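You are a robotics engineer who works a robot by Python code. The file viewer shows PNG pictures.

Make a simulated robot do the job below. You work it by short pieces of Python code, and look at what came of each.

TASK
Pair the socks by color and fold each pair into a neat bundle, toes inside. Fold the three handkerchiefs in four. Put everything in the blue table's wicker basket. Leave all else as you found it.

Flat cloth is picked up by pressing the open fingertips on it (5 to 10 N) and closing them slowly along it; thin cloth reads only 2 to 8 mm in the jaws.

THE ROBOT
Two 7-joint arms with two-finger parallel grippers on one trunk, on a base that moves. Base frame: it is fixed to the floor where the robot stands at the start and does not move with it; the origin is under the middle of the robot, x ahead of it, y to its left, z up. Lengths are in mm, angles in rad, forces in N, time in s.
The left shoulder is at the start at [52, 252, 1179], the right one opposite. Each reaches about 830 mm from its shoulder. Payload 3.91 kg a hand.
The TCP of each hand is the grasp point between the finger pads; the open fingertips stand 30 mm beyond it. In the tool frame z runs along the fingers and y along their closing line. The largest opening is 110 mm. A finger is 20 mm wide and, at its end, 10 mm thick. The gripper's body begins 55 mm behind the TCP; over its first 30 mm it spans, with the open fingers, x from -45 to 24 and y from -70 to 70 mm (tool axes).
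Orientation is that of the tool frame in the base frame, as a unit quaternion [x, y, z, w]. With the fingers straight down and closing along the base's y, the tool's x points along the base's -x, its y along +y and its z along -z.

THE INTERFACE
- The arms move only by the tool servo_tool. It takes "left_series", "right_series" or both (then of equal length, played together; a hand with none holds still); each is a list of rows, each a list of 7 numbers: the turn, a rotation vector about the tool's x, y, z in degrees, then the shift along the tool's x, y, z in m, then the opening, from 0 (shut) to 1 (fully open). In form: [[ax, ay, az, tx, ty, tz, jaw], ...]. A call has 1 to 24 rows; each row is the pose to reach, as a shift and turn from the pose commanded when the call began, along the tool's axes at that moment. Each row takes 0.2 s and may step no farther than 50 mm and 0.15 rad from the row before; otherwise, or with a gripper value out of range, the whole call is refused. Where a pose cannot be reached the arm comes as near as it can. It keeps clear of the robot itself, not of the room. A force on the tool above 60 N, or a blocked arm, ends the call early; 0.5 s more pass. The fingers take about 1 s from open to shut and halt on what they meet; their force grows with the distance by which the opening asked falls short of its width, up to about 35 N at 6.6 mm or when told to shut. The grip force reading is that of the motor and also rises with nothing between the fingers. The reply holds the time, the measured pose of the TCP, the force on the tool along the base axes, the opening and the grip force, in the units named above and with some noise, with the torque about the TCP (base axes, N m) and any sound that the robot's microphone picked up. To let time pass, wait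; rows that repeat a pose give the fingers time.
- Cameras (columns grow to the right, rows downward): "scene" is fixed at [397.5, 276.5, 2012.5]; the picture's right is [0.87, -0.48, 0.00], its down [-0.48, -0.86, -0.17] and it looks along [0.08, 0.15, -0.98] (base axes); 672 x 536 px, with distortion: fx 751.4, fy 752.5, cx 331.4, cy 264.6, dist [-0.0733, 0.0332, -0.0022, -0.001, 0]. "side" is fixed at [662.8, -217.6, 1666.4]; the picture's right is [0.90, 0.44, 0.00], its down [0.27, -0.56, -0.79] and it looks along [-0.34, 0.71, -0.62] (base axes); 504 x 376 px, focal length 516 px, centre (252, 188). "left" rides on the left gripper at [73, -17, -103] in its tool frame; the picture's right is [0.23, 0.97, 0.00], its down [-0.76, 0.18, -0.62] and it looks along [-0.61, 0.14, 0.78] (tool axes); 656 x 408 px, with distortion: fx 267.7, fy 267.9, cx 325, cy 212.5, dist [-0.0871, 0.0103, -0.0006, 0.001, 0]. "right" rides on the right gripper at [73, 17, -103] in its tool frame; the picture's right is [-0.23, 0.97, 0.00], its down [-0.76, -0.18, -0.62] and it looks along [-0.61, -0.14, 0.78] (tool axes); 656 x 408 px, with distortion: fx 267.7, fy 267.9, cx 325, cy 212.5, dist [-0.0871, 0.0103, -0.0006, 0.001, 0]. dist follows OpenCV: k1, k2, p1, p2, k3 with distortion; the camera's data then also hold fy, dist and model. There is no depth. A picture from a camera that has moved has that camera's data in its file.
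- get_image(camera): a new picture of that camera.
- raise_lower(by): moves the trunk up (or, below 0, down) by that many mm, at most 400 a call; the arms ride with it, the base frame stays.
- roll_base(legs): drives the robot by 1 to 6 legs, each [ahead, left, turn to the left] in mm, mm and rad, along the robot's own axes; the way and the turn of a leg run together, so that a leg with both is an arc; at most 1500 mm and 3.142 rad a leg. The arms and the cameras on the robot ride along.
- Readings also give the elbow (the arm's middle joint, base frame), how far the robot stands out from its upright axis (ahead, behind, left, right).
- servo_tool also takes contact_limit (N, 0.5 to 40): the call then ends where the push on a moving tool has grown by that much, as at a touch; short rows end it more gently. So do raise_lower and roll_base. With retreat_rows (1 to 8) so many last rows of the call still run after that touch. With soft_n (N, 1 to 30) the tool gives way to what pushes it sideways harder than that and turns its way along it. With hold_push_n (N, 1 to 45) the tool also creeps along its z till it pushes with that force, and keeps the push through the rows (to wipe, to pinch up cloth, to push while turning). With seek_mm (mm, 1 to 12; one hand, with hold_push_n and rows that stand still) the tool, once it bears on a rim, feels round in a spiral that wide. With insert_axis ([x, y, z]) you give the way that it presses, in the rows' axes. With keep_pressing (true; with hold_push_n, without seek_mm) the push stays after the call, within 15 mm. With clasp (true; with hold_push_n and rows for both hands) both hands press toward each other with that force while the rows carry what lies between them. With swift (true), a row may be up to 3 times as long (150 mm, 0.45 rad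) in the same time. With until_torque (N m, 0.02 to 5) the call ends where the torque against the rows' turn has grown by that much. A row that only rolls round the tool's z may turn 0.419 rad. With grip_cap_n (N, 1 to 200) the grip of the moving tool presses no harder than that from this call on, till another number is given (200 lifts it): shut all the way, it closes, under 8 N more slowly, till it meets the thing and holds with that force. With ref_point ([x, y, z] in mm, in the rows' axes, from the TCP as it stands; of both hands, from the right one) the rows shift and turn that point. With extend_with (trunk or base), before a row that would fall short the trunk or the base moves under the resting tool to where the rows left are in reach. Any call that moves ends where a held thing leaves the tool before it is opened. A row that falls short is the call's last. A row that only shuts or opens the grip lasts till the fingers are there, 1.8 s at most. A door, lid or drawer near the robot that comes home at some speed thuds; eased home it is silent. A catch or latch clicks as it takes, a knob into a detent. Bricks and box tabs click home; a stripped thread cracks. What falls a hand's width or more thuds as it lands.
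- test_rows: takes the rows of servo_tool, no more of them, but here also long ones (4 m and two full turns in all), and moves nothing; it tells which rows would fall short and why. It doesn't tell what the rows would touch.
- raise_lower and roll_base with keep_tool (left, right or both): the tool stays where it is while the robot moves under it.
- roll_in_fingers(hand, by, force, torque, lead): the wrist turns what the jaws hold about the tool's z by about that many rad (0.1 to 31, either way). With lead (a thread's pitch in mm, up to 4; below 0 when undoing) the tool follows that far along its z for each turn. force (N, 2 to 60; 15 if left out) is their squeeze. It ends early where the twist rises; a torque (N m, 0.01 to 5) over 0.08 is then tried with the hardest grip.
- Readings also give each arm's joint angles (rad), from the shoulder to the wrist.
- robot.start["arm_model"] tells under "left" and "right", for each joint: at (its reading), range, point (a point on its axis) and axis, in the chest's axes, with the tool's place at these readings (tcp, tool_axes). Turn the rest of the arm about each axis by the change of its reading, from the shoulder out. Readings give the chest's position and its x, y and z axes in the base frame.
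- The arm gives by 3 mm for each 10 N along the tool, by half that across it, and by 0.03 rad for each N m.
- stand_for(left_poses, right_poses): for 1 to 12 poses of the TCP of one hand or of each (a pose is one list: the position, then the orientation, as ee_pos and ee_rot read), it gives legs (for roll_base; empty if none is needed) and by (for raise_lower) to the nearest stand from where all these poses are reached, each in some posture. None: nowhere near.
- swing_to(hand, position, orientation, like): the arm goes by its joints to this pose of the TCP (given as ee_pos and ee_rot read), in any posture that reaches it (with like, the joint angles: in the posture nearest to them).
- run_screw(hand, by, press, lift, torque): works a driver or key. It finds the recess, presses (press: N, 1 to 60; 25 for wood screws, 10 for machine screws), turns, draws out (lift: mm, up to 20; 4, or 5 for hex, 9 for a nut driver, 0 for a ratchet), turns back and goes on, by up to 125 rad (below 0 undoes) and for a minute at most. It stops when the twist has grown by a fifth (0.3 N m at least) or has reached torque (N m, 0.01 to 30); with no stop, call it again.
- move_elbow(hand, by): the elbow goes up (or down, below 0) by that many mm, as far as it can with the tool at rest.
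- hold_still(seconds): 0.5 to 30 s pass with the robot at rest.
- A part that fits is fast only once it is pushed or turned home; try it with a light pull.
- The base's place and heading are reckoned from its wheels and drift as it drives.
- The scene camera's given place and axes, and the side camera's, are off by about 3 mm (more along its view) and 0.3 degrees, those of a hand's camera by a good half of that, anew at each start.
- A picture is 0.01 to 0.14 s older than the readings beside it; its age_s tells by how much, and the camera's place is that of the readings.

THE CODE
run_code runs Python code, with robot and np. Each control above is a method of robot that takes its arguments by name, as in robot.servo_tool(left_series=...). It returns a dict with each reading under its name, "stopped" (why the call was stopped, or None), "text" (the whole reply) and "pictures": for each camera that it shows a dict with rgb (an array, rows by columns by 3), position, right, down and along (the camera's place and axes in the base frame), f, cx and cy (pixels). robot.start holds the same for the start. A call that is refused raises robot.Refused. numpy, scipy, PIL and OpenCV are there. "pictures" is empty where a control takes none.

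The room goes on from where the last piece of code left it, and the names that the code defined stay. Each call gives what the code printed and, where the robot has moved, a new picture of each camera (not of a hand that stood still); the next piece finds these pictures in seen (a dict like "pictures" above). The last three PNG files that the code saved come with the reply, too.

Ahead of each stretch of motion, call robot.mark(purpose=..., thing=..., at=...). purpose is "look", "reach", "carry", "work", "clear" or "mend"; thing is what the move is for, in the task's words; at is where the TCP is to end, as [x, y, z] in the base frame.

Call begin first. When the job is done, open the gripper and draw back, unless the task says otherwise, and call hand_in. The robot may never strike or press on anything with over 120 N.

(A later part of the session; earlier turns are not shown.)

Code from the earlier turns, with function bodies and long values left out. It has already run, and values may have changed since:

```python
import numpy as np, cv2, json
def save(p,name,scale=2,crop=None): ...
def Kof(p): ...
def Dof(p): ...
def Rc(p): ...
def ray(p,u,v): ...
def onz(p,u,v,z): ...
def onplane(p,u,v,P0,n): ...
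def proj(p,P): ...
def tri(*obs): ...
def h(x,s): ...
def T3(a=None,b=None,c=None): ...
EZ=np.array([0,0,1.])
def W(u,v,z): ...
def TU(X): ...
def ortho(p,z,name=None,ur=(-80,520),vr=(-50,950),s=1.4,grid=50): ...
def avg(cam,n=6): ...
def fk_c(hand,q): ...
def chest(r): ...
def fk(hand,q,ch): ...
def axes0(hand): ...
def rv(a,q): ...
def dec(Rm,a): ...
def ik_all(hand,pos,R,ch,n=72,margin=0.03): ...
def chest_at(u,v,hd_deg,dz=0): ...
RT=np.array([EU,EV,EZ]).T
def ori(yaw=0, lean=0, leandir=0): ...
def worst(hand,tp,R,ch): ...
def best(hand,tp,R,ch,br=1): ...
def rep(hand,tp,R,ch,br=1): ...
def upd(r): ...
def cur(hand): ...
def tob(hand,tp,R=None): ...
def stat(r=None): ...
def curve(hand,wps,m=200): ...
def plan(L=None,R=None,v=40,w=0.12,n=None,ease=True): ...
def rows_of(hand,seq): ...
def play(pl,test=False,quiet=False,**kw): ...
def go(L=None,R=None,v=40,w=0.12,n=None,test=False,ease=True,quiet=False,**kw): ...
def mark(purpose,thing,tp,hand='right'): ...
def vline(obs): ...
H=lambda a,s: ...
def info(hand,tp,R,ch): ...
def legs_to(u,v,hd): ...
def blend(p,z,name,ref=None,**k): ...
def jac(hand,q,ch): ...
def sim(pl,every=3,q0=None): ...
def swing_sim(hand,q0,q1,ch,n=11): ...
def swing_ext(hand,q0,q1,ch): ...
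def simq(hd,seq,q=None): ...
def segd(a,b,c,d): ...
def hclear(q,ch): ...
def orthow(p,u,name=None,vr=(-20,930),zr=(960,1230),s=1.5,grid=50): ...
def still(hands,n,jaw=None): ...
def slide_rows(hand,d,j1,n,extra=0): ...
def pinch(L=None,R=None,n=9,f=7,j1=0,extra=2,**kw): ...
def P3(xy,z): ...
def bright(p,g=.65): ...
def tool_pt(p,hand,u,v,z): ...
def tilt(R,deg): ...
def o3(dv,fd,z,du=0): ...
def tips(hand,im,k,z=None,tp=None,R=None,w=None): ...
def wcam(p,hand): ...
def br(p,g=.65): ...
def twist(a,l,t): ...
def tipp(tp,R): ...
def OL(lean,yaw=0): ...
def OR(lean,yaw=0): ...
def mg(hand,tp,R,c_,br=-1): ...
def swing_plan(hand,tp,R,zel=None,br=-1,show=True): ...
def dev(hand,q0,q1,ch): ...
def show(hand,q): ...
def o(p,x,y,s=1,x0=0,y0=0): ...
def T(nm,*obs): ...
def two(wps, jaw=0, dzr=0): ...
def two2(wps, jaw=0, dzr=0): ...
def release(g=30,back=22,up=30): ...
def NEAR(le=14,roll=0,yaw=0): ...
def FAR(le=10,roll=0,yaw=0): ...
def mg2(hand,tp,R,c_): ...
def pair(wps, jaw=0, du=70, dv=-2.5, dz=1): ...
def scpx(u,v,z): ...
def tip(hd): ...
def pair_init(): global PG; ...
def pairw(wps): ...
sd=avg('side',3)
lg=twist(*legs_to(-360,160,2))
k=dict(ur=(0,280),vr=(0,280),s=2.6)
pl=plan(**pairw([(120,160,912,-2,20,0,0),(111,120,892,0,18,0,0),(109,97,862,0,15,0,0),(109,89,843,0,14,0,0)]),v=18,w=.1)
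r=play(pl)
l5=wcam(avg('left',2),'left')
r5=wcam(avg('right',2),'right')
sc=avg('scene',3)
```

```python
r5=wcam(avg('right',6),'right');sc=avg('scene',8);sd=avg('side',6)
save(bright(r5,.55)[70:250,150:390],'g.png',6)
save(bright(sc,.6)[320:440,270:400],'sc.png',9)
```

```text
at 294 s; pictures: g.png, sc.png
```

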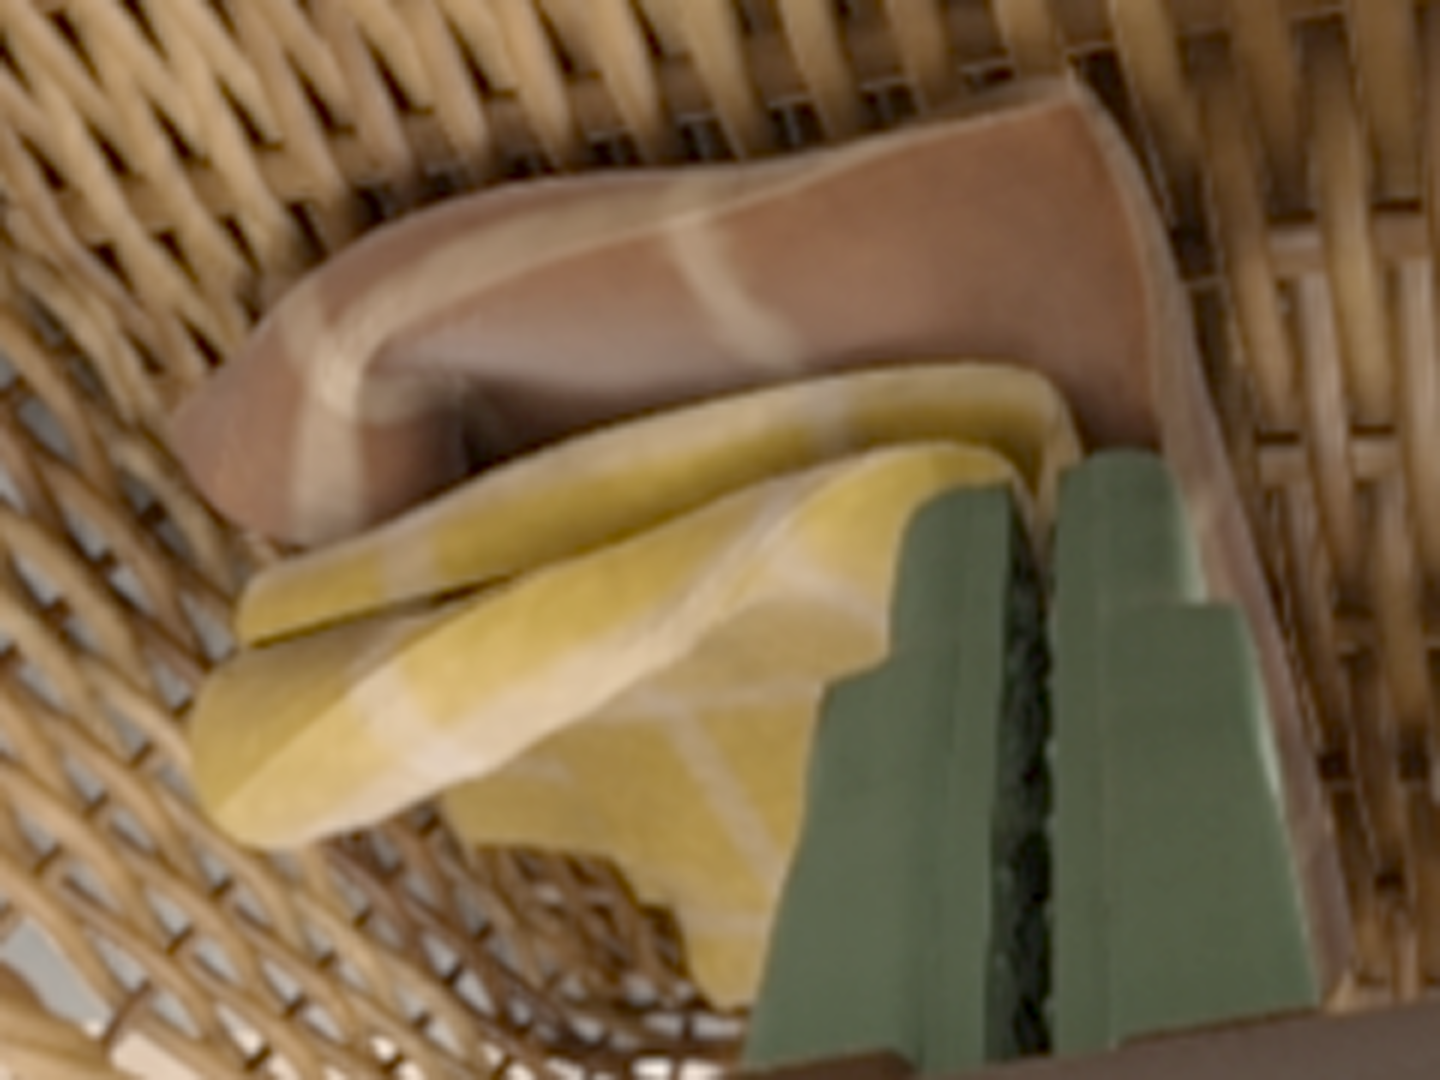

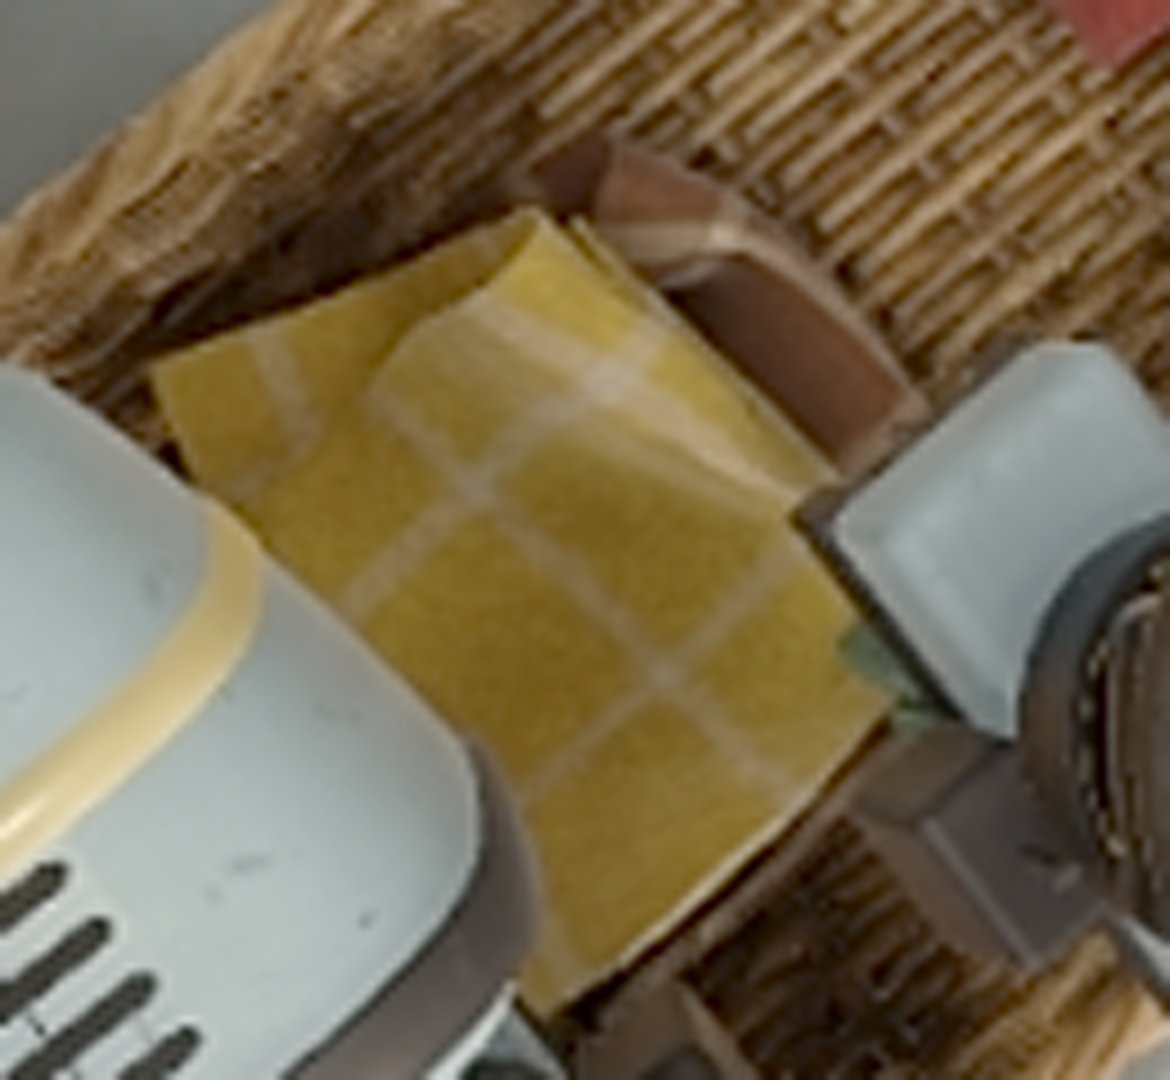

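```python
pl=plan(**pairw([(109,79,846,0,14,24,0),(109,71,858,0,12,30,0),(112,70,912,0,5,34,10)]),v=12,n=10);play(pl,test=True)
mark('clear','yellow handkerchief',pl['right'][-1][0],'right')
r=play(pl)
l5=wcam(avg('left',4),'left');r5=wcam(avg('right',4),'right');sc=avg('scene',5)
save(np.hstack([bright(l5,.6)[30:250,270:530],bright(r5,.6)[30:250,130:390]]),'g.png',3)
ortho(br(sc,.7),830,'o.png',ur=(0,300),vr=(0,300),s=3)
```

```text
10 rows: every row is in reach
t 296.3 stopped None
  left [ 54.4  67.9 940.3] F [-0.2, -0.1, -0.3] w 32.4 g 0.0 el [  15.  358. 1153.] q [ 1.89 -0.12 -1.65  1.52  1.41 -1.59  1.6 ]
  right [172.5  66.9 942.7] F [-1.0, 0.2, -0.3] w 32.4 g 0.1 el [  24. -192. 1166.] q [ 1.93  0.44 -1.68  1.42  1.76 -1.46 -2.14]
  # left joints allow a turn about the tool's z of: [4.538, -1.396]
  # right joints allow a turn about the tool's z of: [5.411, -0.873]
at 296 s; pictures: scene, right, left, side, g.png, o.png
```

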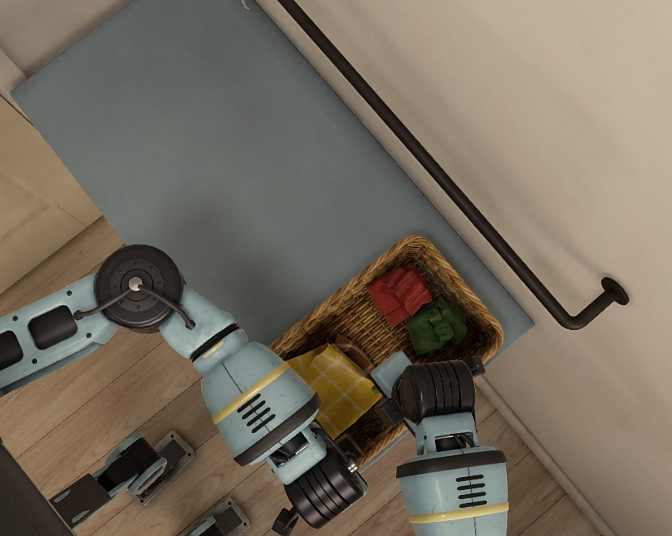

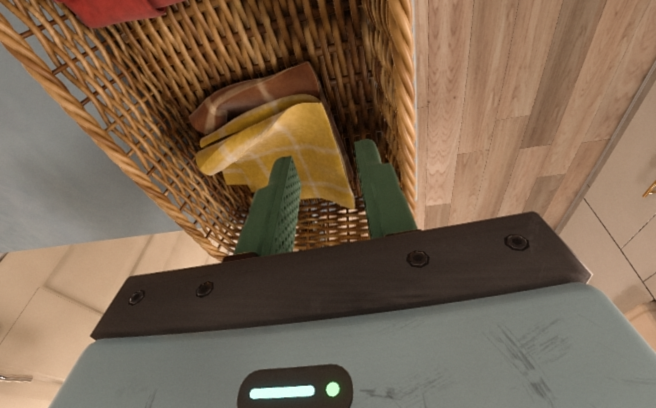

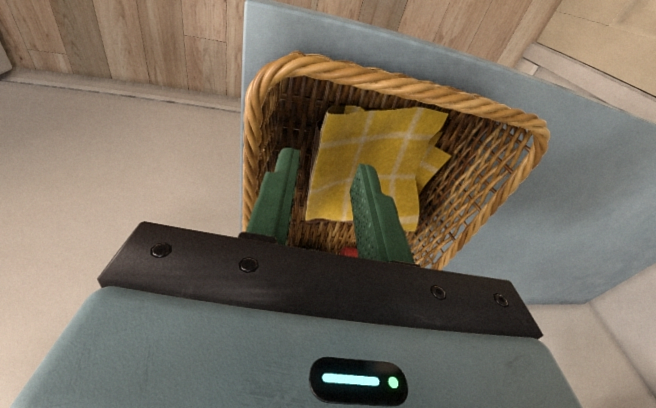

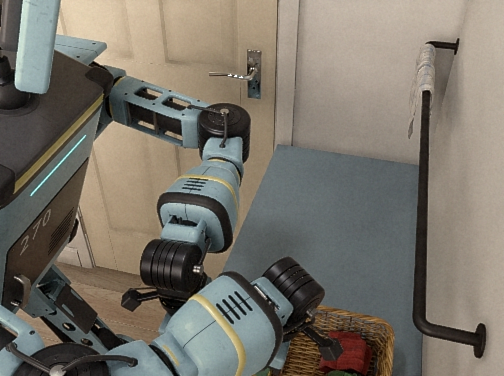

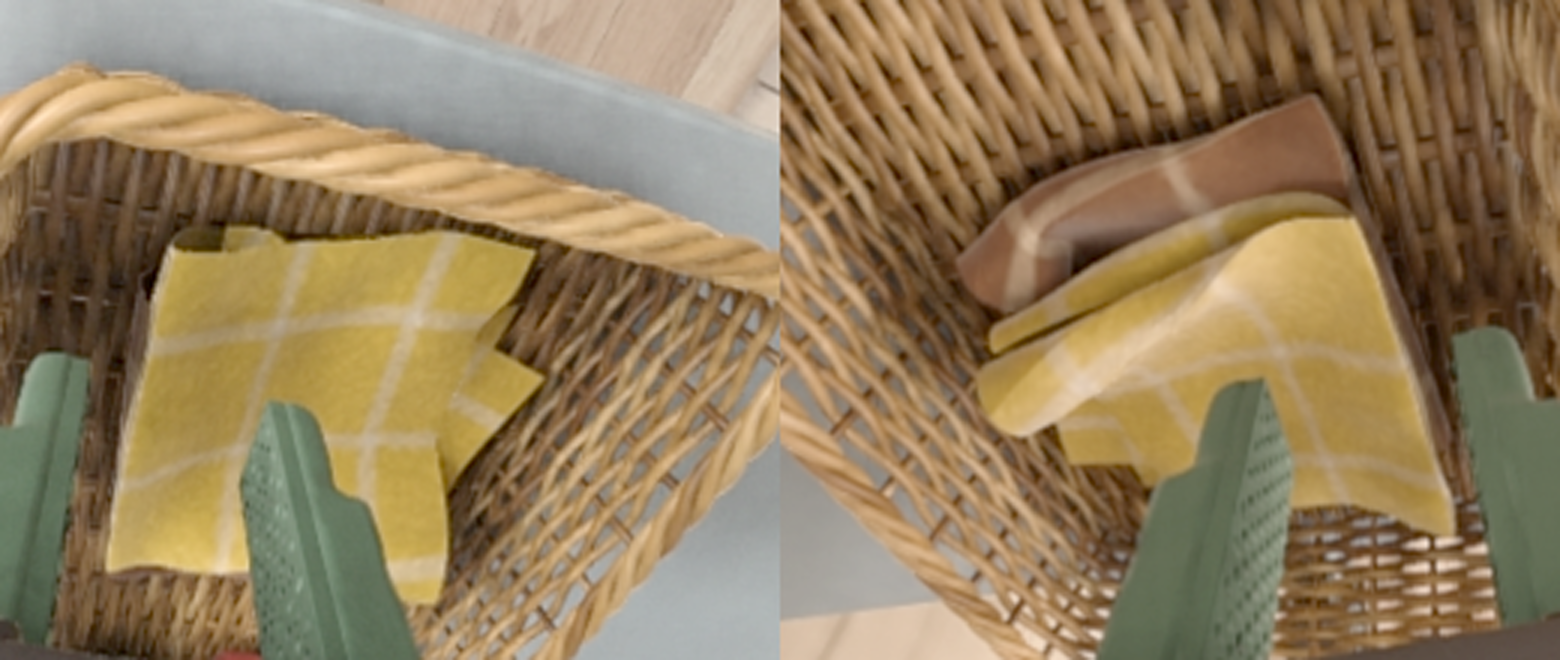

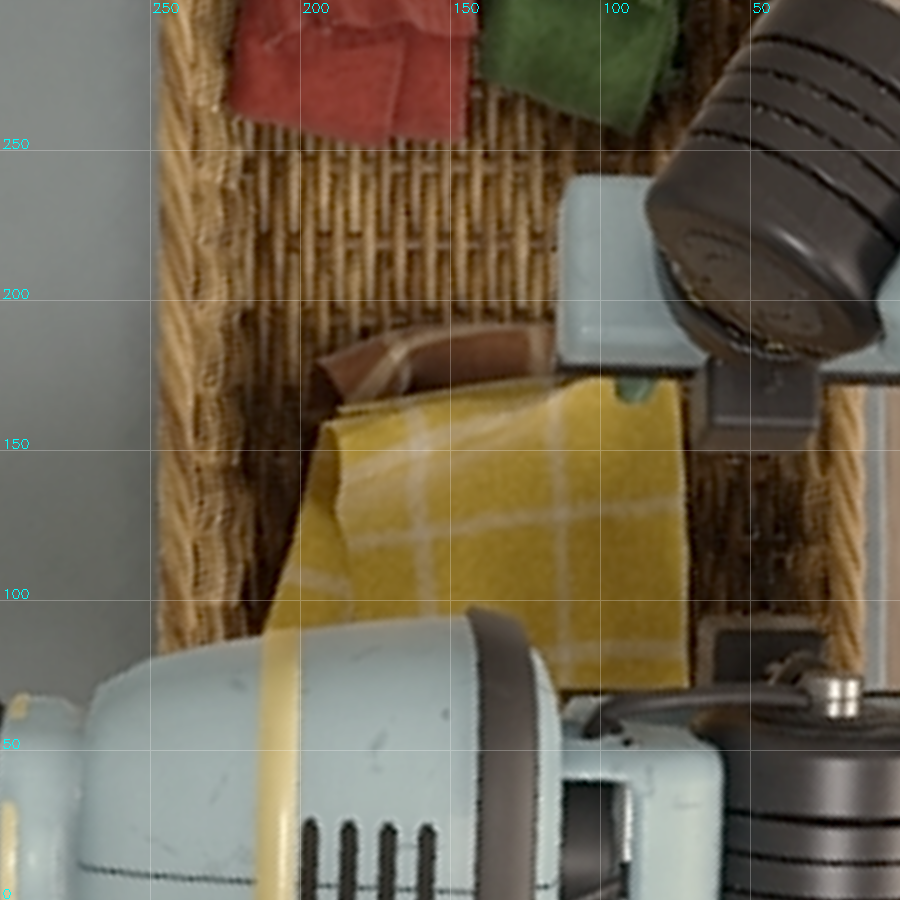

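```python
T('inner-left',o(l5,545,378,3,270,30),o(r5,288,464,3,130,30))
T('apex near',o(l5,168,250,3,270,30),o(r5,674,533,3,130,30))
T('apex far',o(l5,106,572,3,270,30),o(r5,576,217,3,130,30))
T('cross s4',o(l5,372,440,3,270,30),o(r5,376,378,3,130,30))
T('tube top end',o(l5,443,590,3,270,30),o(r5,215,405,3,130,30))
for z in(815,822):
    print(z,[TU(onz(*o(l5,x,y,3,270,30),z)).round() for x,y in((535,250),(515,303),(545,378))])
k=dict(ur=(20,220),vr=(50,240),s=4)
save(np.hstack([ortho(br(l5,.6),822,None,grid=20,**k),ortho(br(r5,.6),830,None,grid=20,**k)]),'o.png',1)
```

```text
inner-left [ 86.9 215.8 811.3] [0.6, 0.6]
apex near [ 55.3  72.5 843.9] [2.1, 2.1]
apex far [172.9  77.3 842.3] [2.4, 2.4]
cross s4 [120.  162.3 815.7] [1.9, 1.9]
tube top end [148.4 190.9 856.3] [1.7, 1.7]
815 [array([ 45., 186., 815.]), array([ 62., 189., 815.]), array([ 85., 214., 815.])]
822 [array([ 43., 181., 822.]), array([ 59., 184., 822.]), array([ 82., 208., 822.])]
at 296 s; pictures: o.png
```

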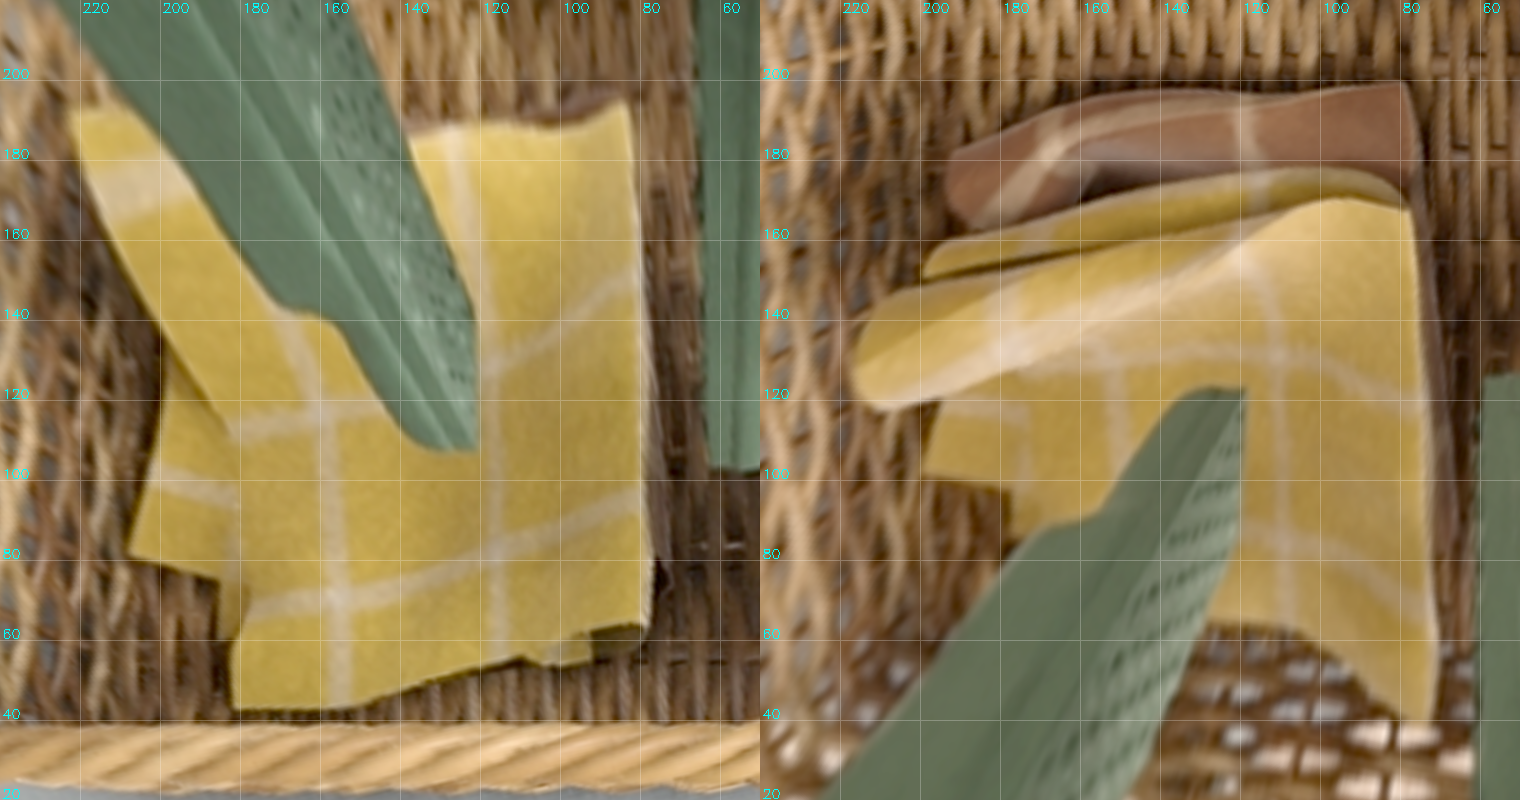

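```python
Rn=NEAR(4,5,0)
L=[(tipp((85,150,905),Rn),Rn,8),(tipp((100,199,870),Rn),Rn,0),(tipp((101,203,826),Rn),Rn,0)]
R=[(tipp((205,45,945),ori(160,0,0)),ori(160,0,0),38),(tipp((235,40,975),ori(125,22,0)),ori(125,22,0),44),(tipp((255,45,1000),OR(55)),OR(55),50)]
pl=plan(L=L,R=R,v=40,w=.14);play(pl,test=True)
mark('mend','yellow handkerchief',pl['left'][-1][0],'left')
r=play(pl)
l5=wcam(avg('left',4),'left');sc=avg('scene',4)
k=dict(ur=(20,220),vr=(50,250),s=4)
save(np.hstack([tips('left',ortho(br(l5,.6),813,None,grid=20,**k),k,w=.1),ortho(br(sc,.6),820,None,grid=20,**k)]),'o.png',1)
```

```text
15 rows: every row is in reach
t 299.6 stopped None
  left [ 98.8 200.5 855.9] F [-0.4, -0.3, -0.1] w 0.0 g 27.8 el [   8.  474. 1114.] q [ 1.78  0.23 -1.76  1.64  1.29 -1.44  1.42]
  right [ 230.6   45.9 1017.5] F [-1.2, 0.5, 0.1] w 49.4 g 0.0 el [   0. -248. 1175.] q [ 1.96  0.62 -1.74  1.98  0.53 -1.34  0.03]
  # left joints allow a turn about the tool's z of: [4.363, -1.92]
  # right joints allow a turn about the tool's z of: [4.363, -3.665]
at 300 s; pictures: scene, right, left, side, o.png
```

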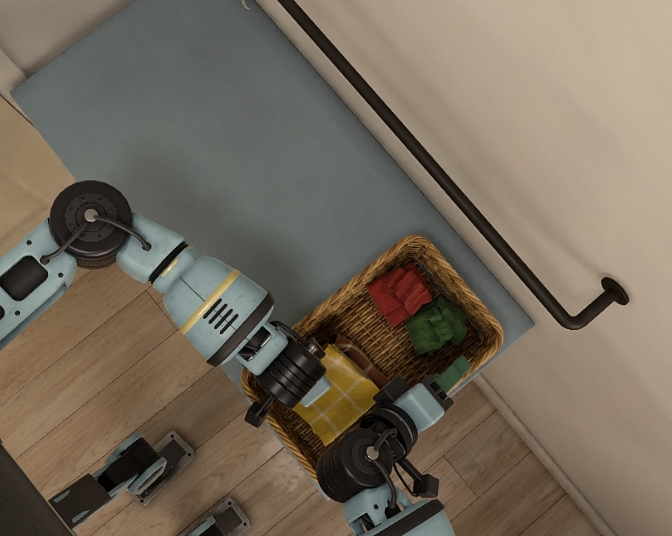

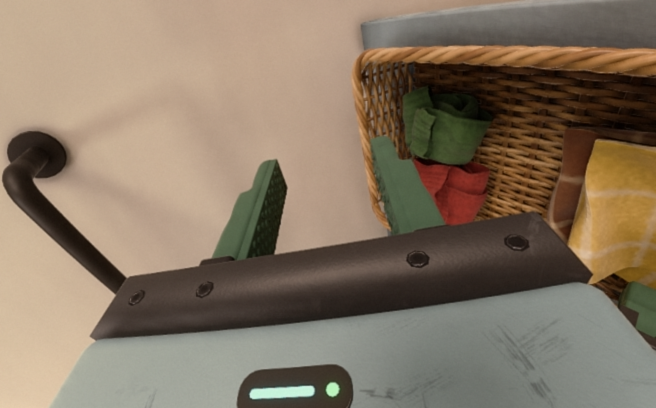

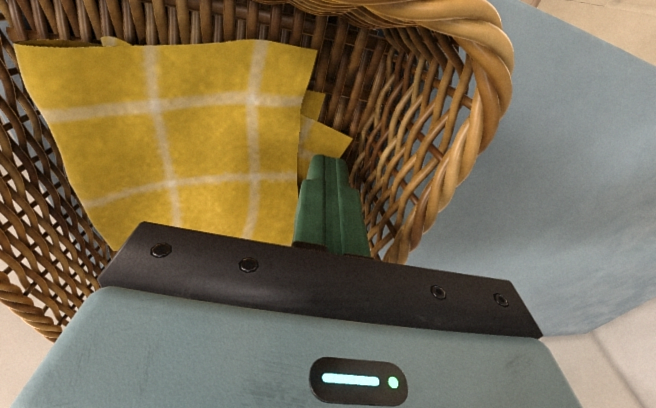

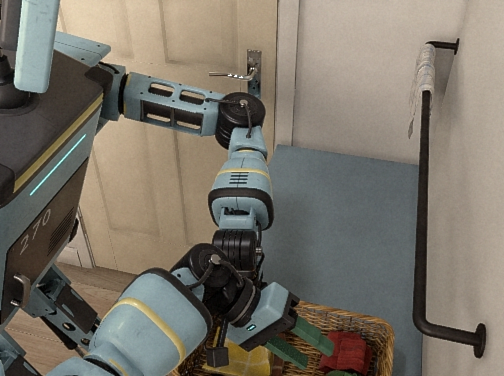

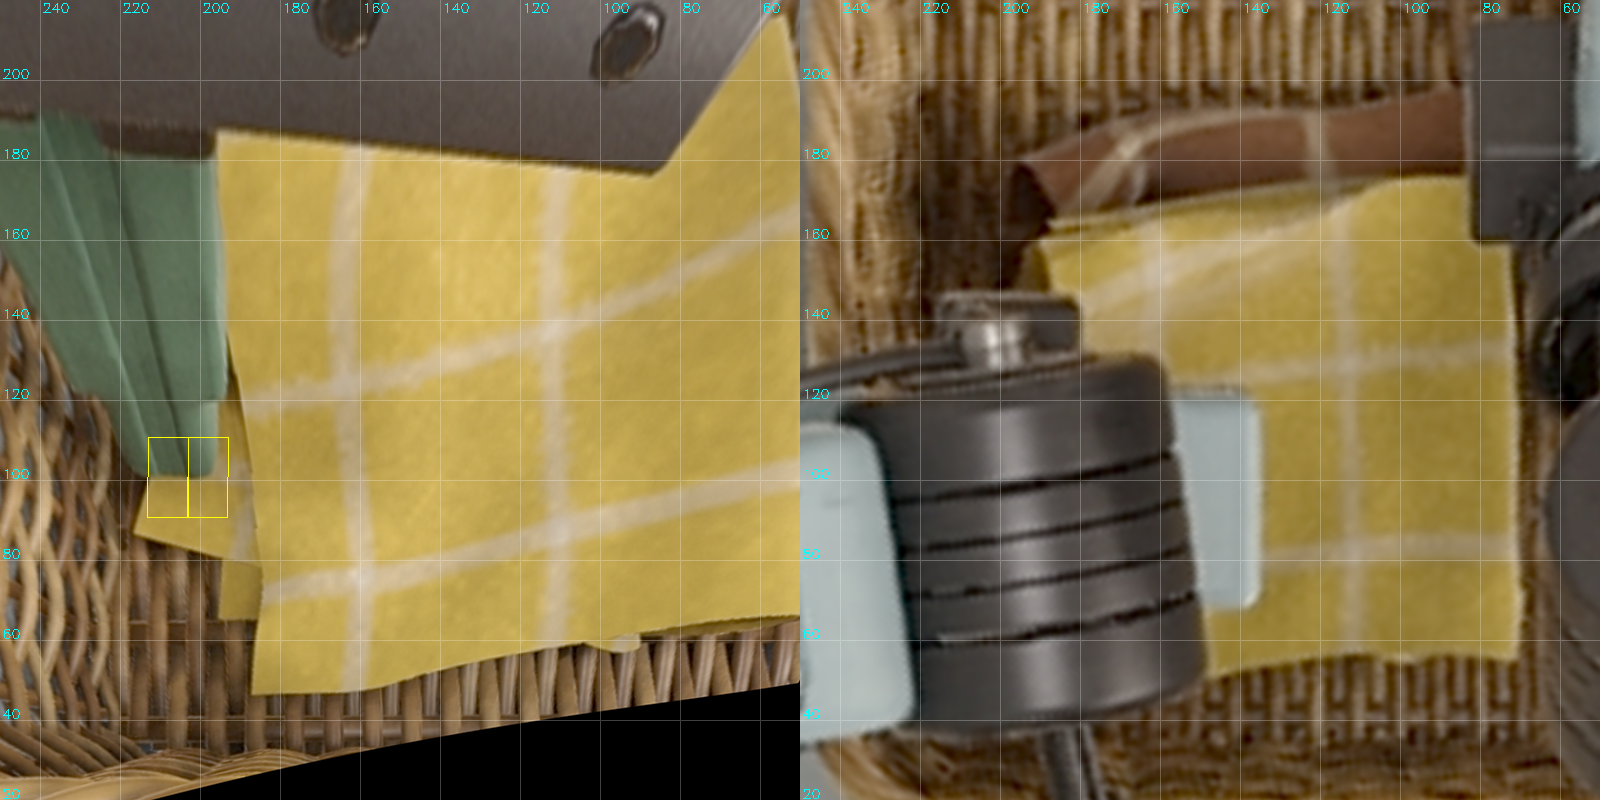

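```python
r=go(L=[(tipp((98,205.5,817),Rn),Rn,0)],v=6,quiet=True)
r=upd(robot.servo_tool(**still(['left'],3),hold_push_n=3));stat(r)
r=pinch(L=(-16,-4),n=6,f=3,j1=0,extra=0)
l5=wcam(avg('left',4),'left');sc=avg('scene',4)
save(np.hstack([tips('left',ortho(br(l5,.6),813,None,grid=20,**k),k,w=.1),ortho(br(sc,.6),820,None,grid=20,**k)]),'o.png',1)
```

```text
t 301.6 stopped None
  left [ 96.3 203.6 843. ] F [-0.1, -0.6, -0.4] w 0.0 g 27.2 el [   7.  475. 1107.] q [ 1.76  0.23 -1.77  1.64  1.27 -1.42  1.42]
  right [ 230.6   45.7 1017.3] F [-1.1, 0.1, 0.2] w 49.4 g 0.1 el [   0. -248. 1175.] q [ 1.96  0.62 -1.74  1.98  0.53 -1.34  0.02]
  # left joints allow a turn about the tool's z of: [4.363, -1.92]
t 303.2 stopped None
  left [ 81.  199.5 841.7] F [0.9, 0.6, 4.6] w 0.0 g 27.3 el [   5.  476. 1104.] q [ 1.75  0.23 -1.77  1.69  1.25 -1.43  1.47]
  right [ 230.4   45.8 1017.3] F [-1.2, 0.2, 0.3] w 49.4 g 0.0 el [   0. -248. 1175.] q [ 1.96  0.62 -1.74  1.98  0.53 -1.34  0.02]
  # left joints allow a turn about the tool's z of: [4.538, -1.92]
at 303 s; pictures: scene, left, side, o.png
```

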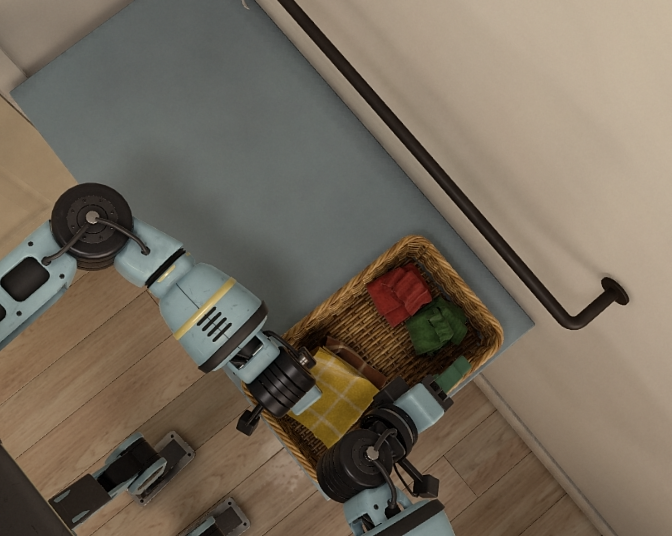

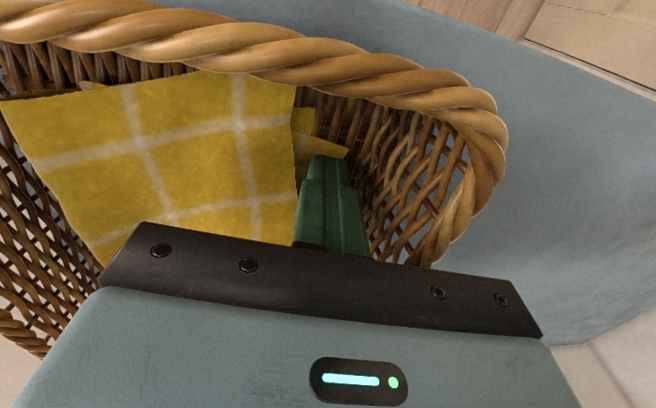

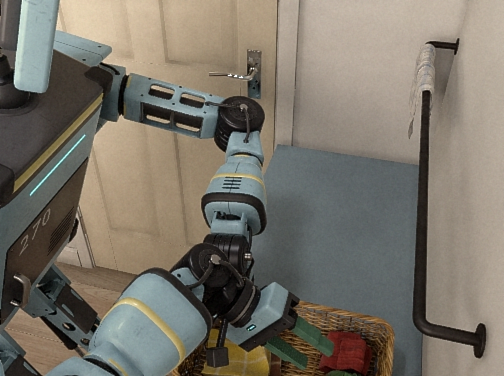

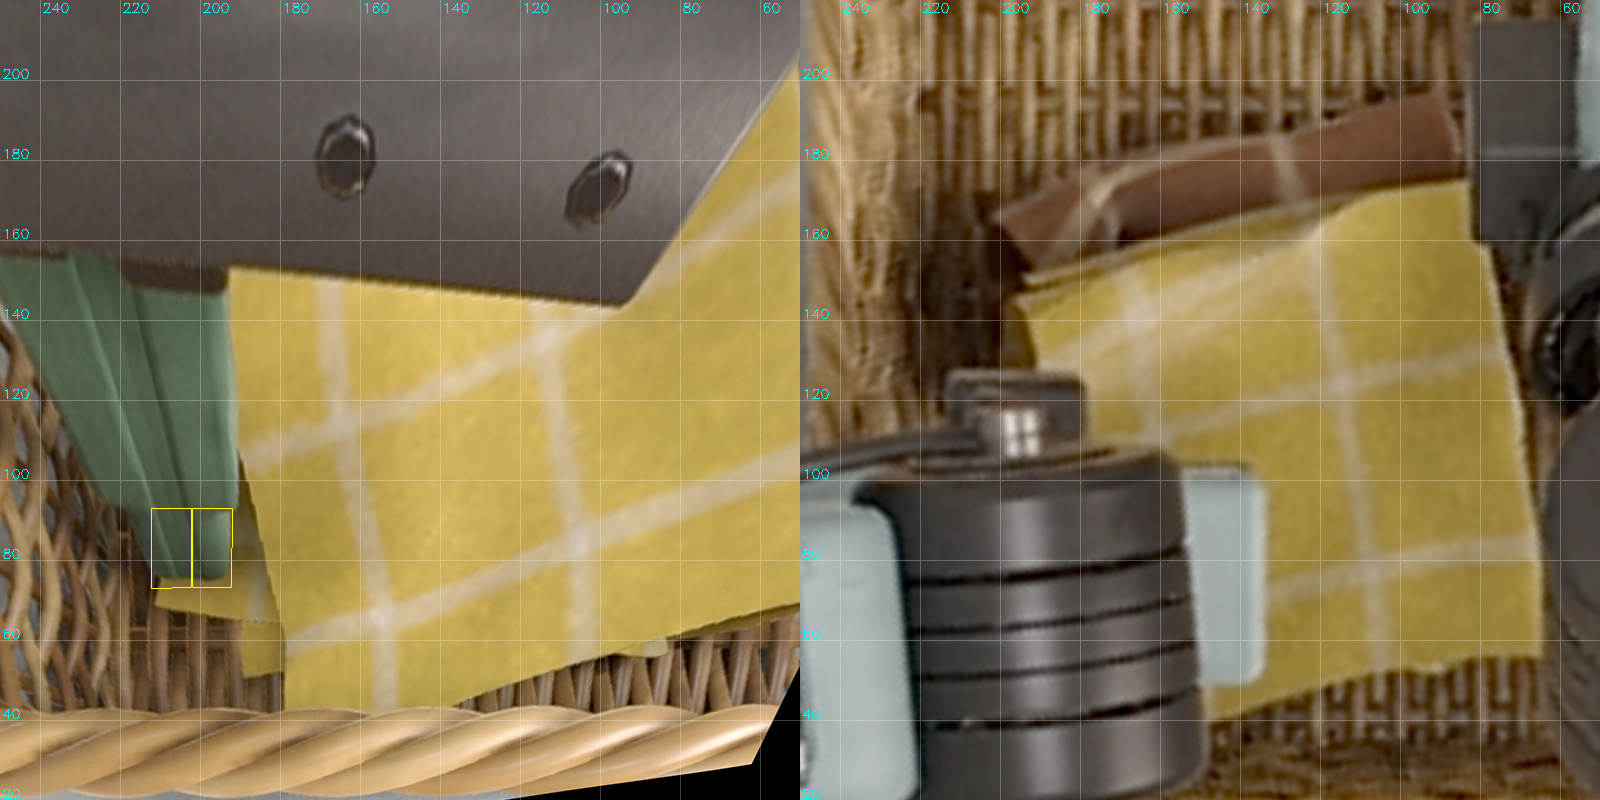

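```python
r=pinch(L=(20,2),n=6,f=3,j1=0,extra=0)
l5=wcam(avg('left',4),'left');sc=avg('scene',4)
save(np.hstack([tips('left',ortho(br(l5,.6),813,None,grid=20,**k),k,w=.1),ortho(br(sc,.6),820,None,grid=20,**k)]),'o.png',1)
```

```text
t 304.8 stopped None
  left [ 99.8 201.4 841.7] F [-0.9, -0.2, 2.5] w 0.0 g 27.1 el [   6.  474. 1104.] q [ 1.75  0.23 -1.76  1.62  1.27 -1.43  1.41]
  right [ 230.4   45.8 1017.5] F [-1.1, 0.4, 0.1] w 49.4 g 0.2 el [   0. -248. 1175.] q [ 1.96  0.62 -1.74  1.98  0.53 -1.34  0.02]
  # left joints allow a turn about the tool's z of: [4.363, -2.094]
at 305 s; pictures: scene, left, side, o.png
```

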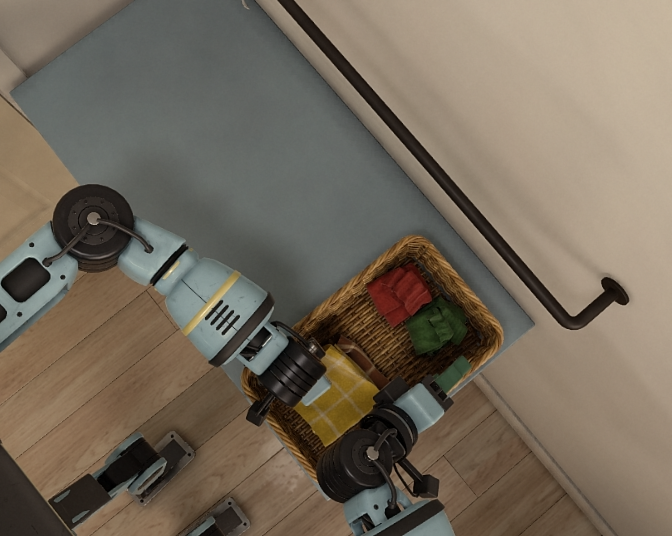

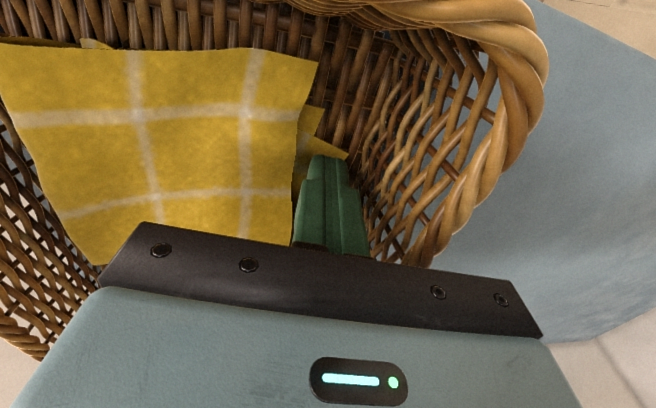

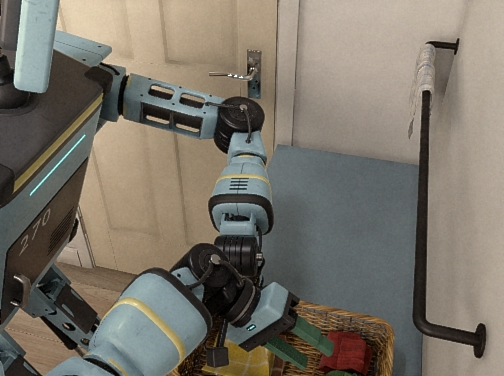

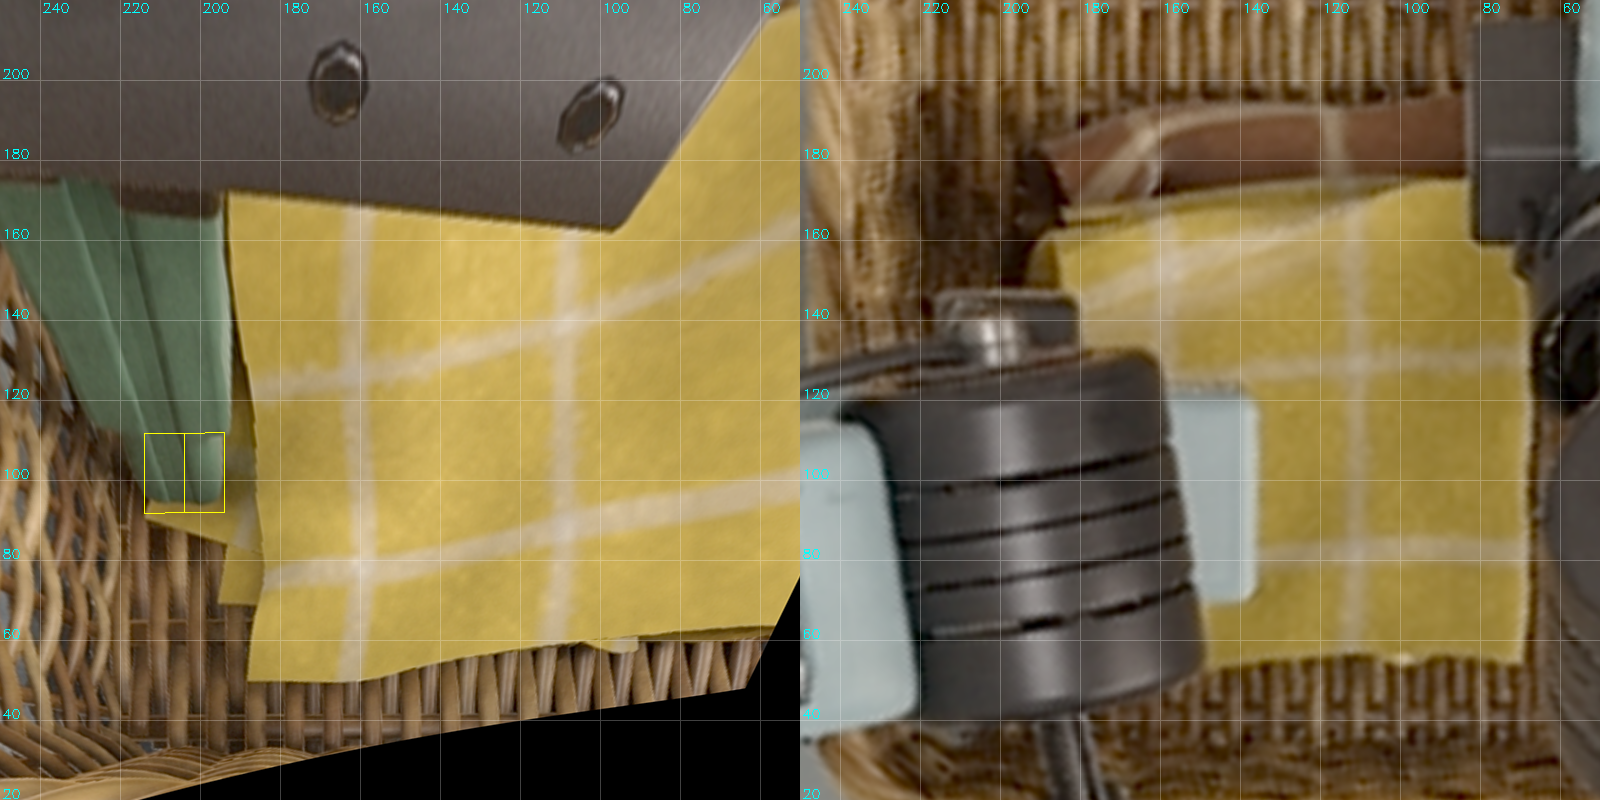

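```python
Rf=tilt(ori(-67,0,0),2)
print((RT.T@Rf).round(2))
pl=plan(L=[(tipp((101,201,835),Rn),Rn,4),(tipp((90,193,845),ori(-35,0,0)),ori(-35,0,0),30),(tipp((83,191.5,835),Rf),Rf,45),(tipp((83,191.5,820),Rf),Rf,45)],v=16,w=.14)
play(pl,test=True)
r=play(pl)
l5=wcam(avg('left',4),'left');sc=avg('scene',4)
save(np.hstack([tips('left',ortho(br(l5,.6),813,None,grid=20,**k),k),ortho(br(sc,.6),820,None,grid=20,**k)]),'o.png',1)
```

```text
[[-0.39  0.92 -0.03]
 [ 0.92  0.39 -0.01]
 [ 0.   -0.03 -1.  ]]
12 rows: every row is in reach
t 307.6 stopped None
  left [ 83.8 192.  849.1] F [0.0, -0.1, 0.1] w 43.9 g 0.1 el [   7.  483. 1114.] q [ 1.78  0.26 -1.77  1.64  1.41 -1.33  0.21]
  right [ 230.5   45.9 1017.5] F [-1.1, 0.2, 0.2] w 49.4 g 0.0 el [   0. -248. 1175.] q [ 1.97  0.62 -1.74  1.98  0.54 -1.34  0.02]
  # left joints allow a turn about the tool's z of: [3.142, -2.793]
at 308 s; pictures: scene, left, side, o.png
```

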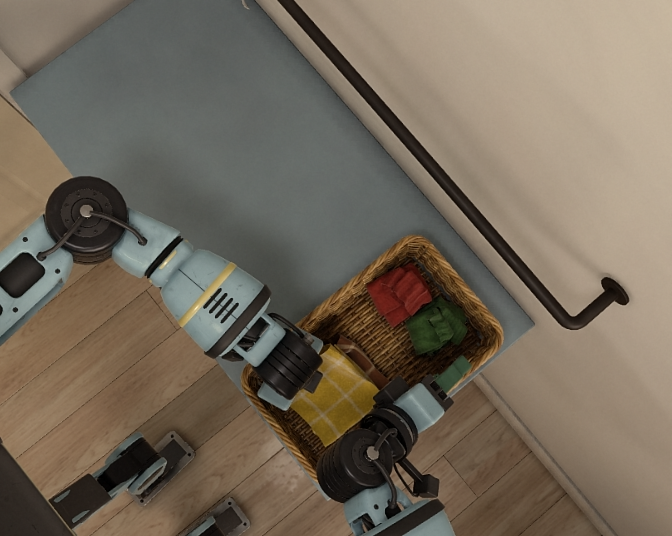

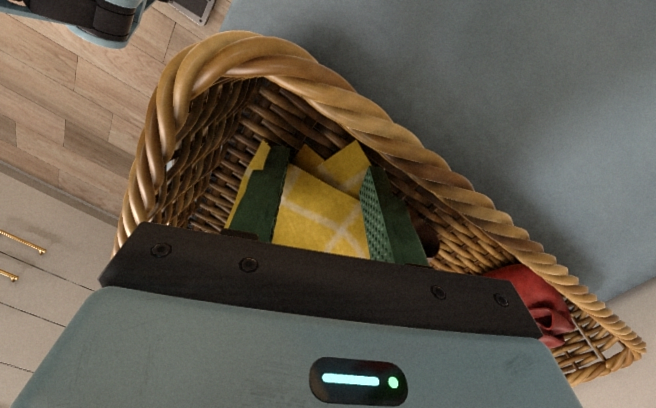

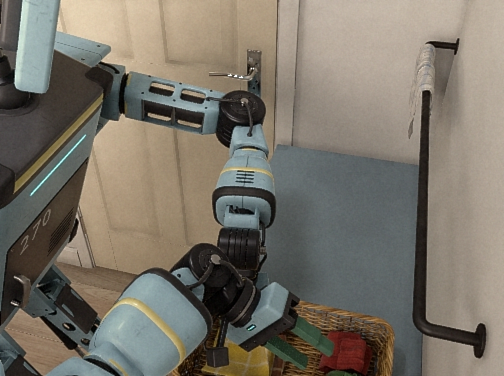

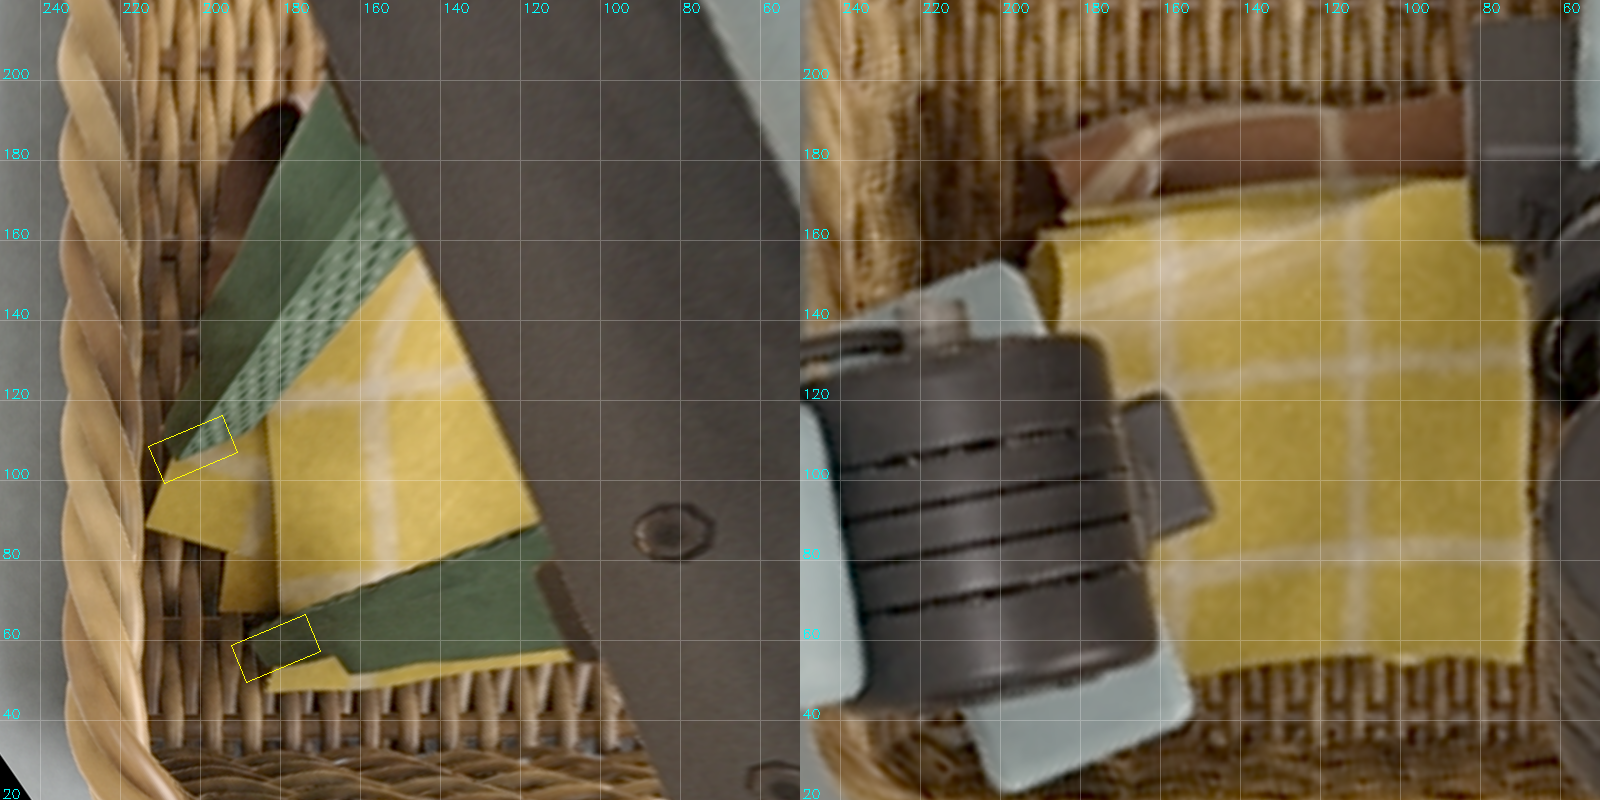

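```python
r=upd(robot.servo_tool(**still(['left'],5),hold_push_n=5));stat(r)
r=pinch(L=(3,1.3),n=7,f=5,j1=15,extra=0)
l5=wcam(avg('left',4),'left');sc=avg('scene',4)
save(np.hstack([tips('left',ortho(br(l5,.6),813,None,grid=20,**k),k),ortho(br(sc,.6),820,None,grid=20,**k)]),'o.png',1)
save(bright(l5,.6)[100:270,200:460],'g.png',5)
```

```text
t 308.9 stopped None
  left [ 84.3 192.1 841.8] F [-0.7, 0.3, 6.8] w 43.9 g 0.1 el [   5.  482. 1109.] q [ 1.77  0.25 -1.78  1.63  1.39 -1.32  0.2 ]
  right [ 230.2   45.8 1017.6] F [-1.0, 0.1, -0.1] w 49.4 g 0.1 el [   0. -248. 1175.] q [ 1.96  0.62 -1.74  1.98  0.53 -1.34  0.02]
  # left joints allow a turn about the tool's z of: [3.142, -2.793]
t 311.9 stopped None
  left [ 86.6 192.4 842.1] F [-0.7, 0.0, 4.3] w 14.2 g 1.1 el [   5.  482. 1109.] q [ 1.77  0.25 -1.77  1.62  1.4  -1.32  0.19]
  right [ 230.2   45.7 1017.5] F [-0.8, 0.0, 0.1] w 49.4 g 0.1 el [   0. -248. 1175.] q [ 1.96  0.62 -1.74  1.98  0.54 -1.34  0.02]
  # left joints allow a turn about the tool's z of: [3.142, -3.142]
at 312 s; pictures: scene, left, side, o.png, g.png
```

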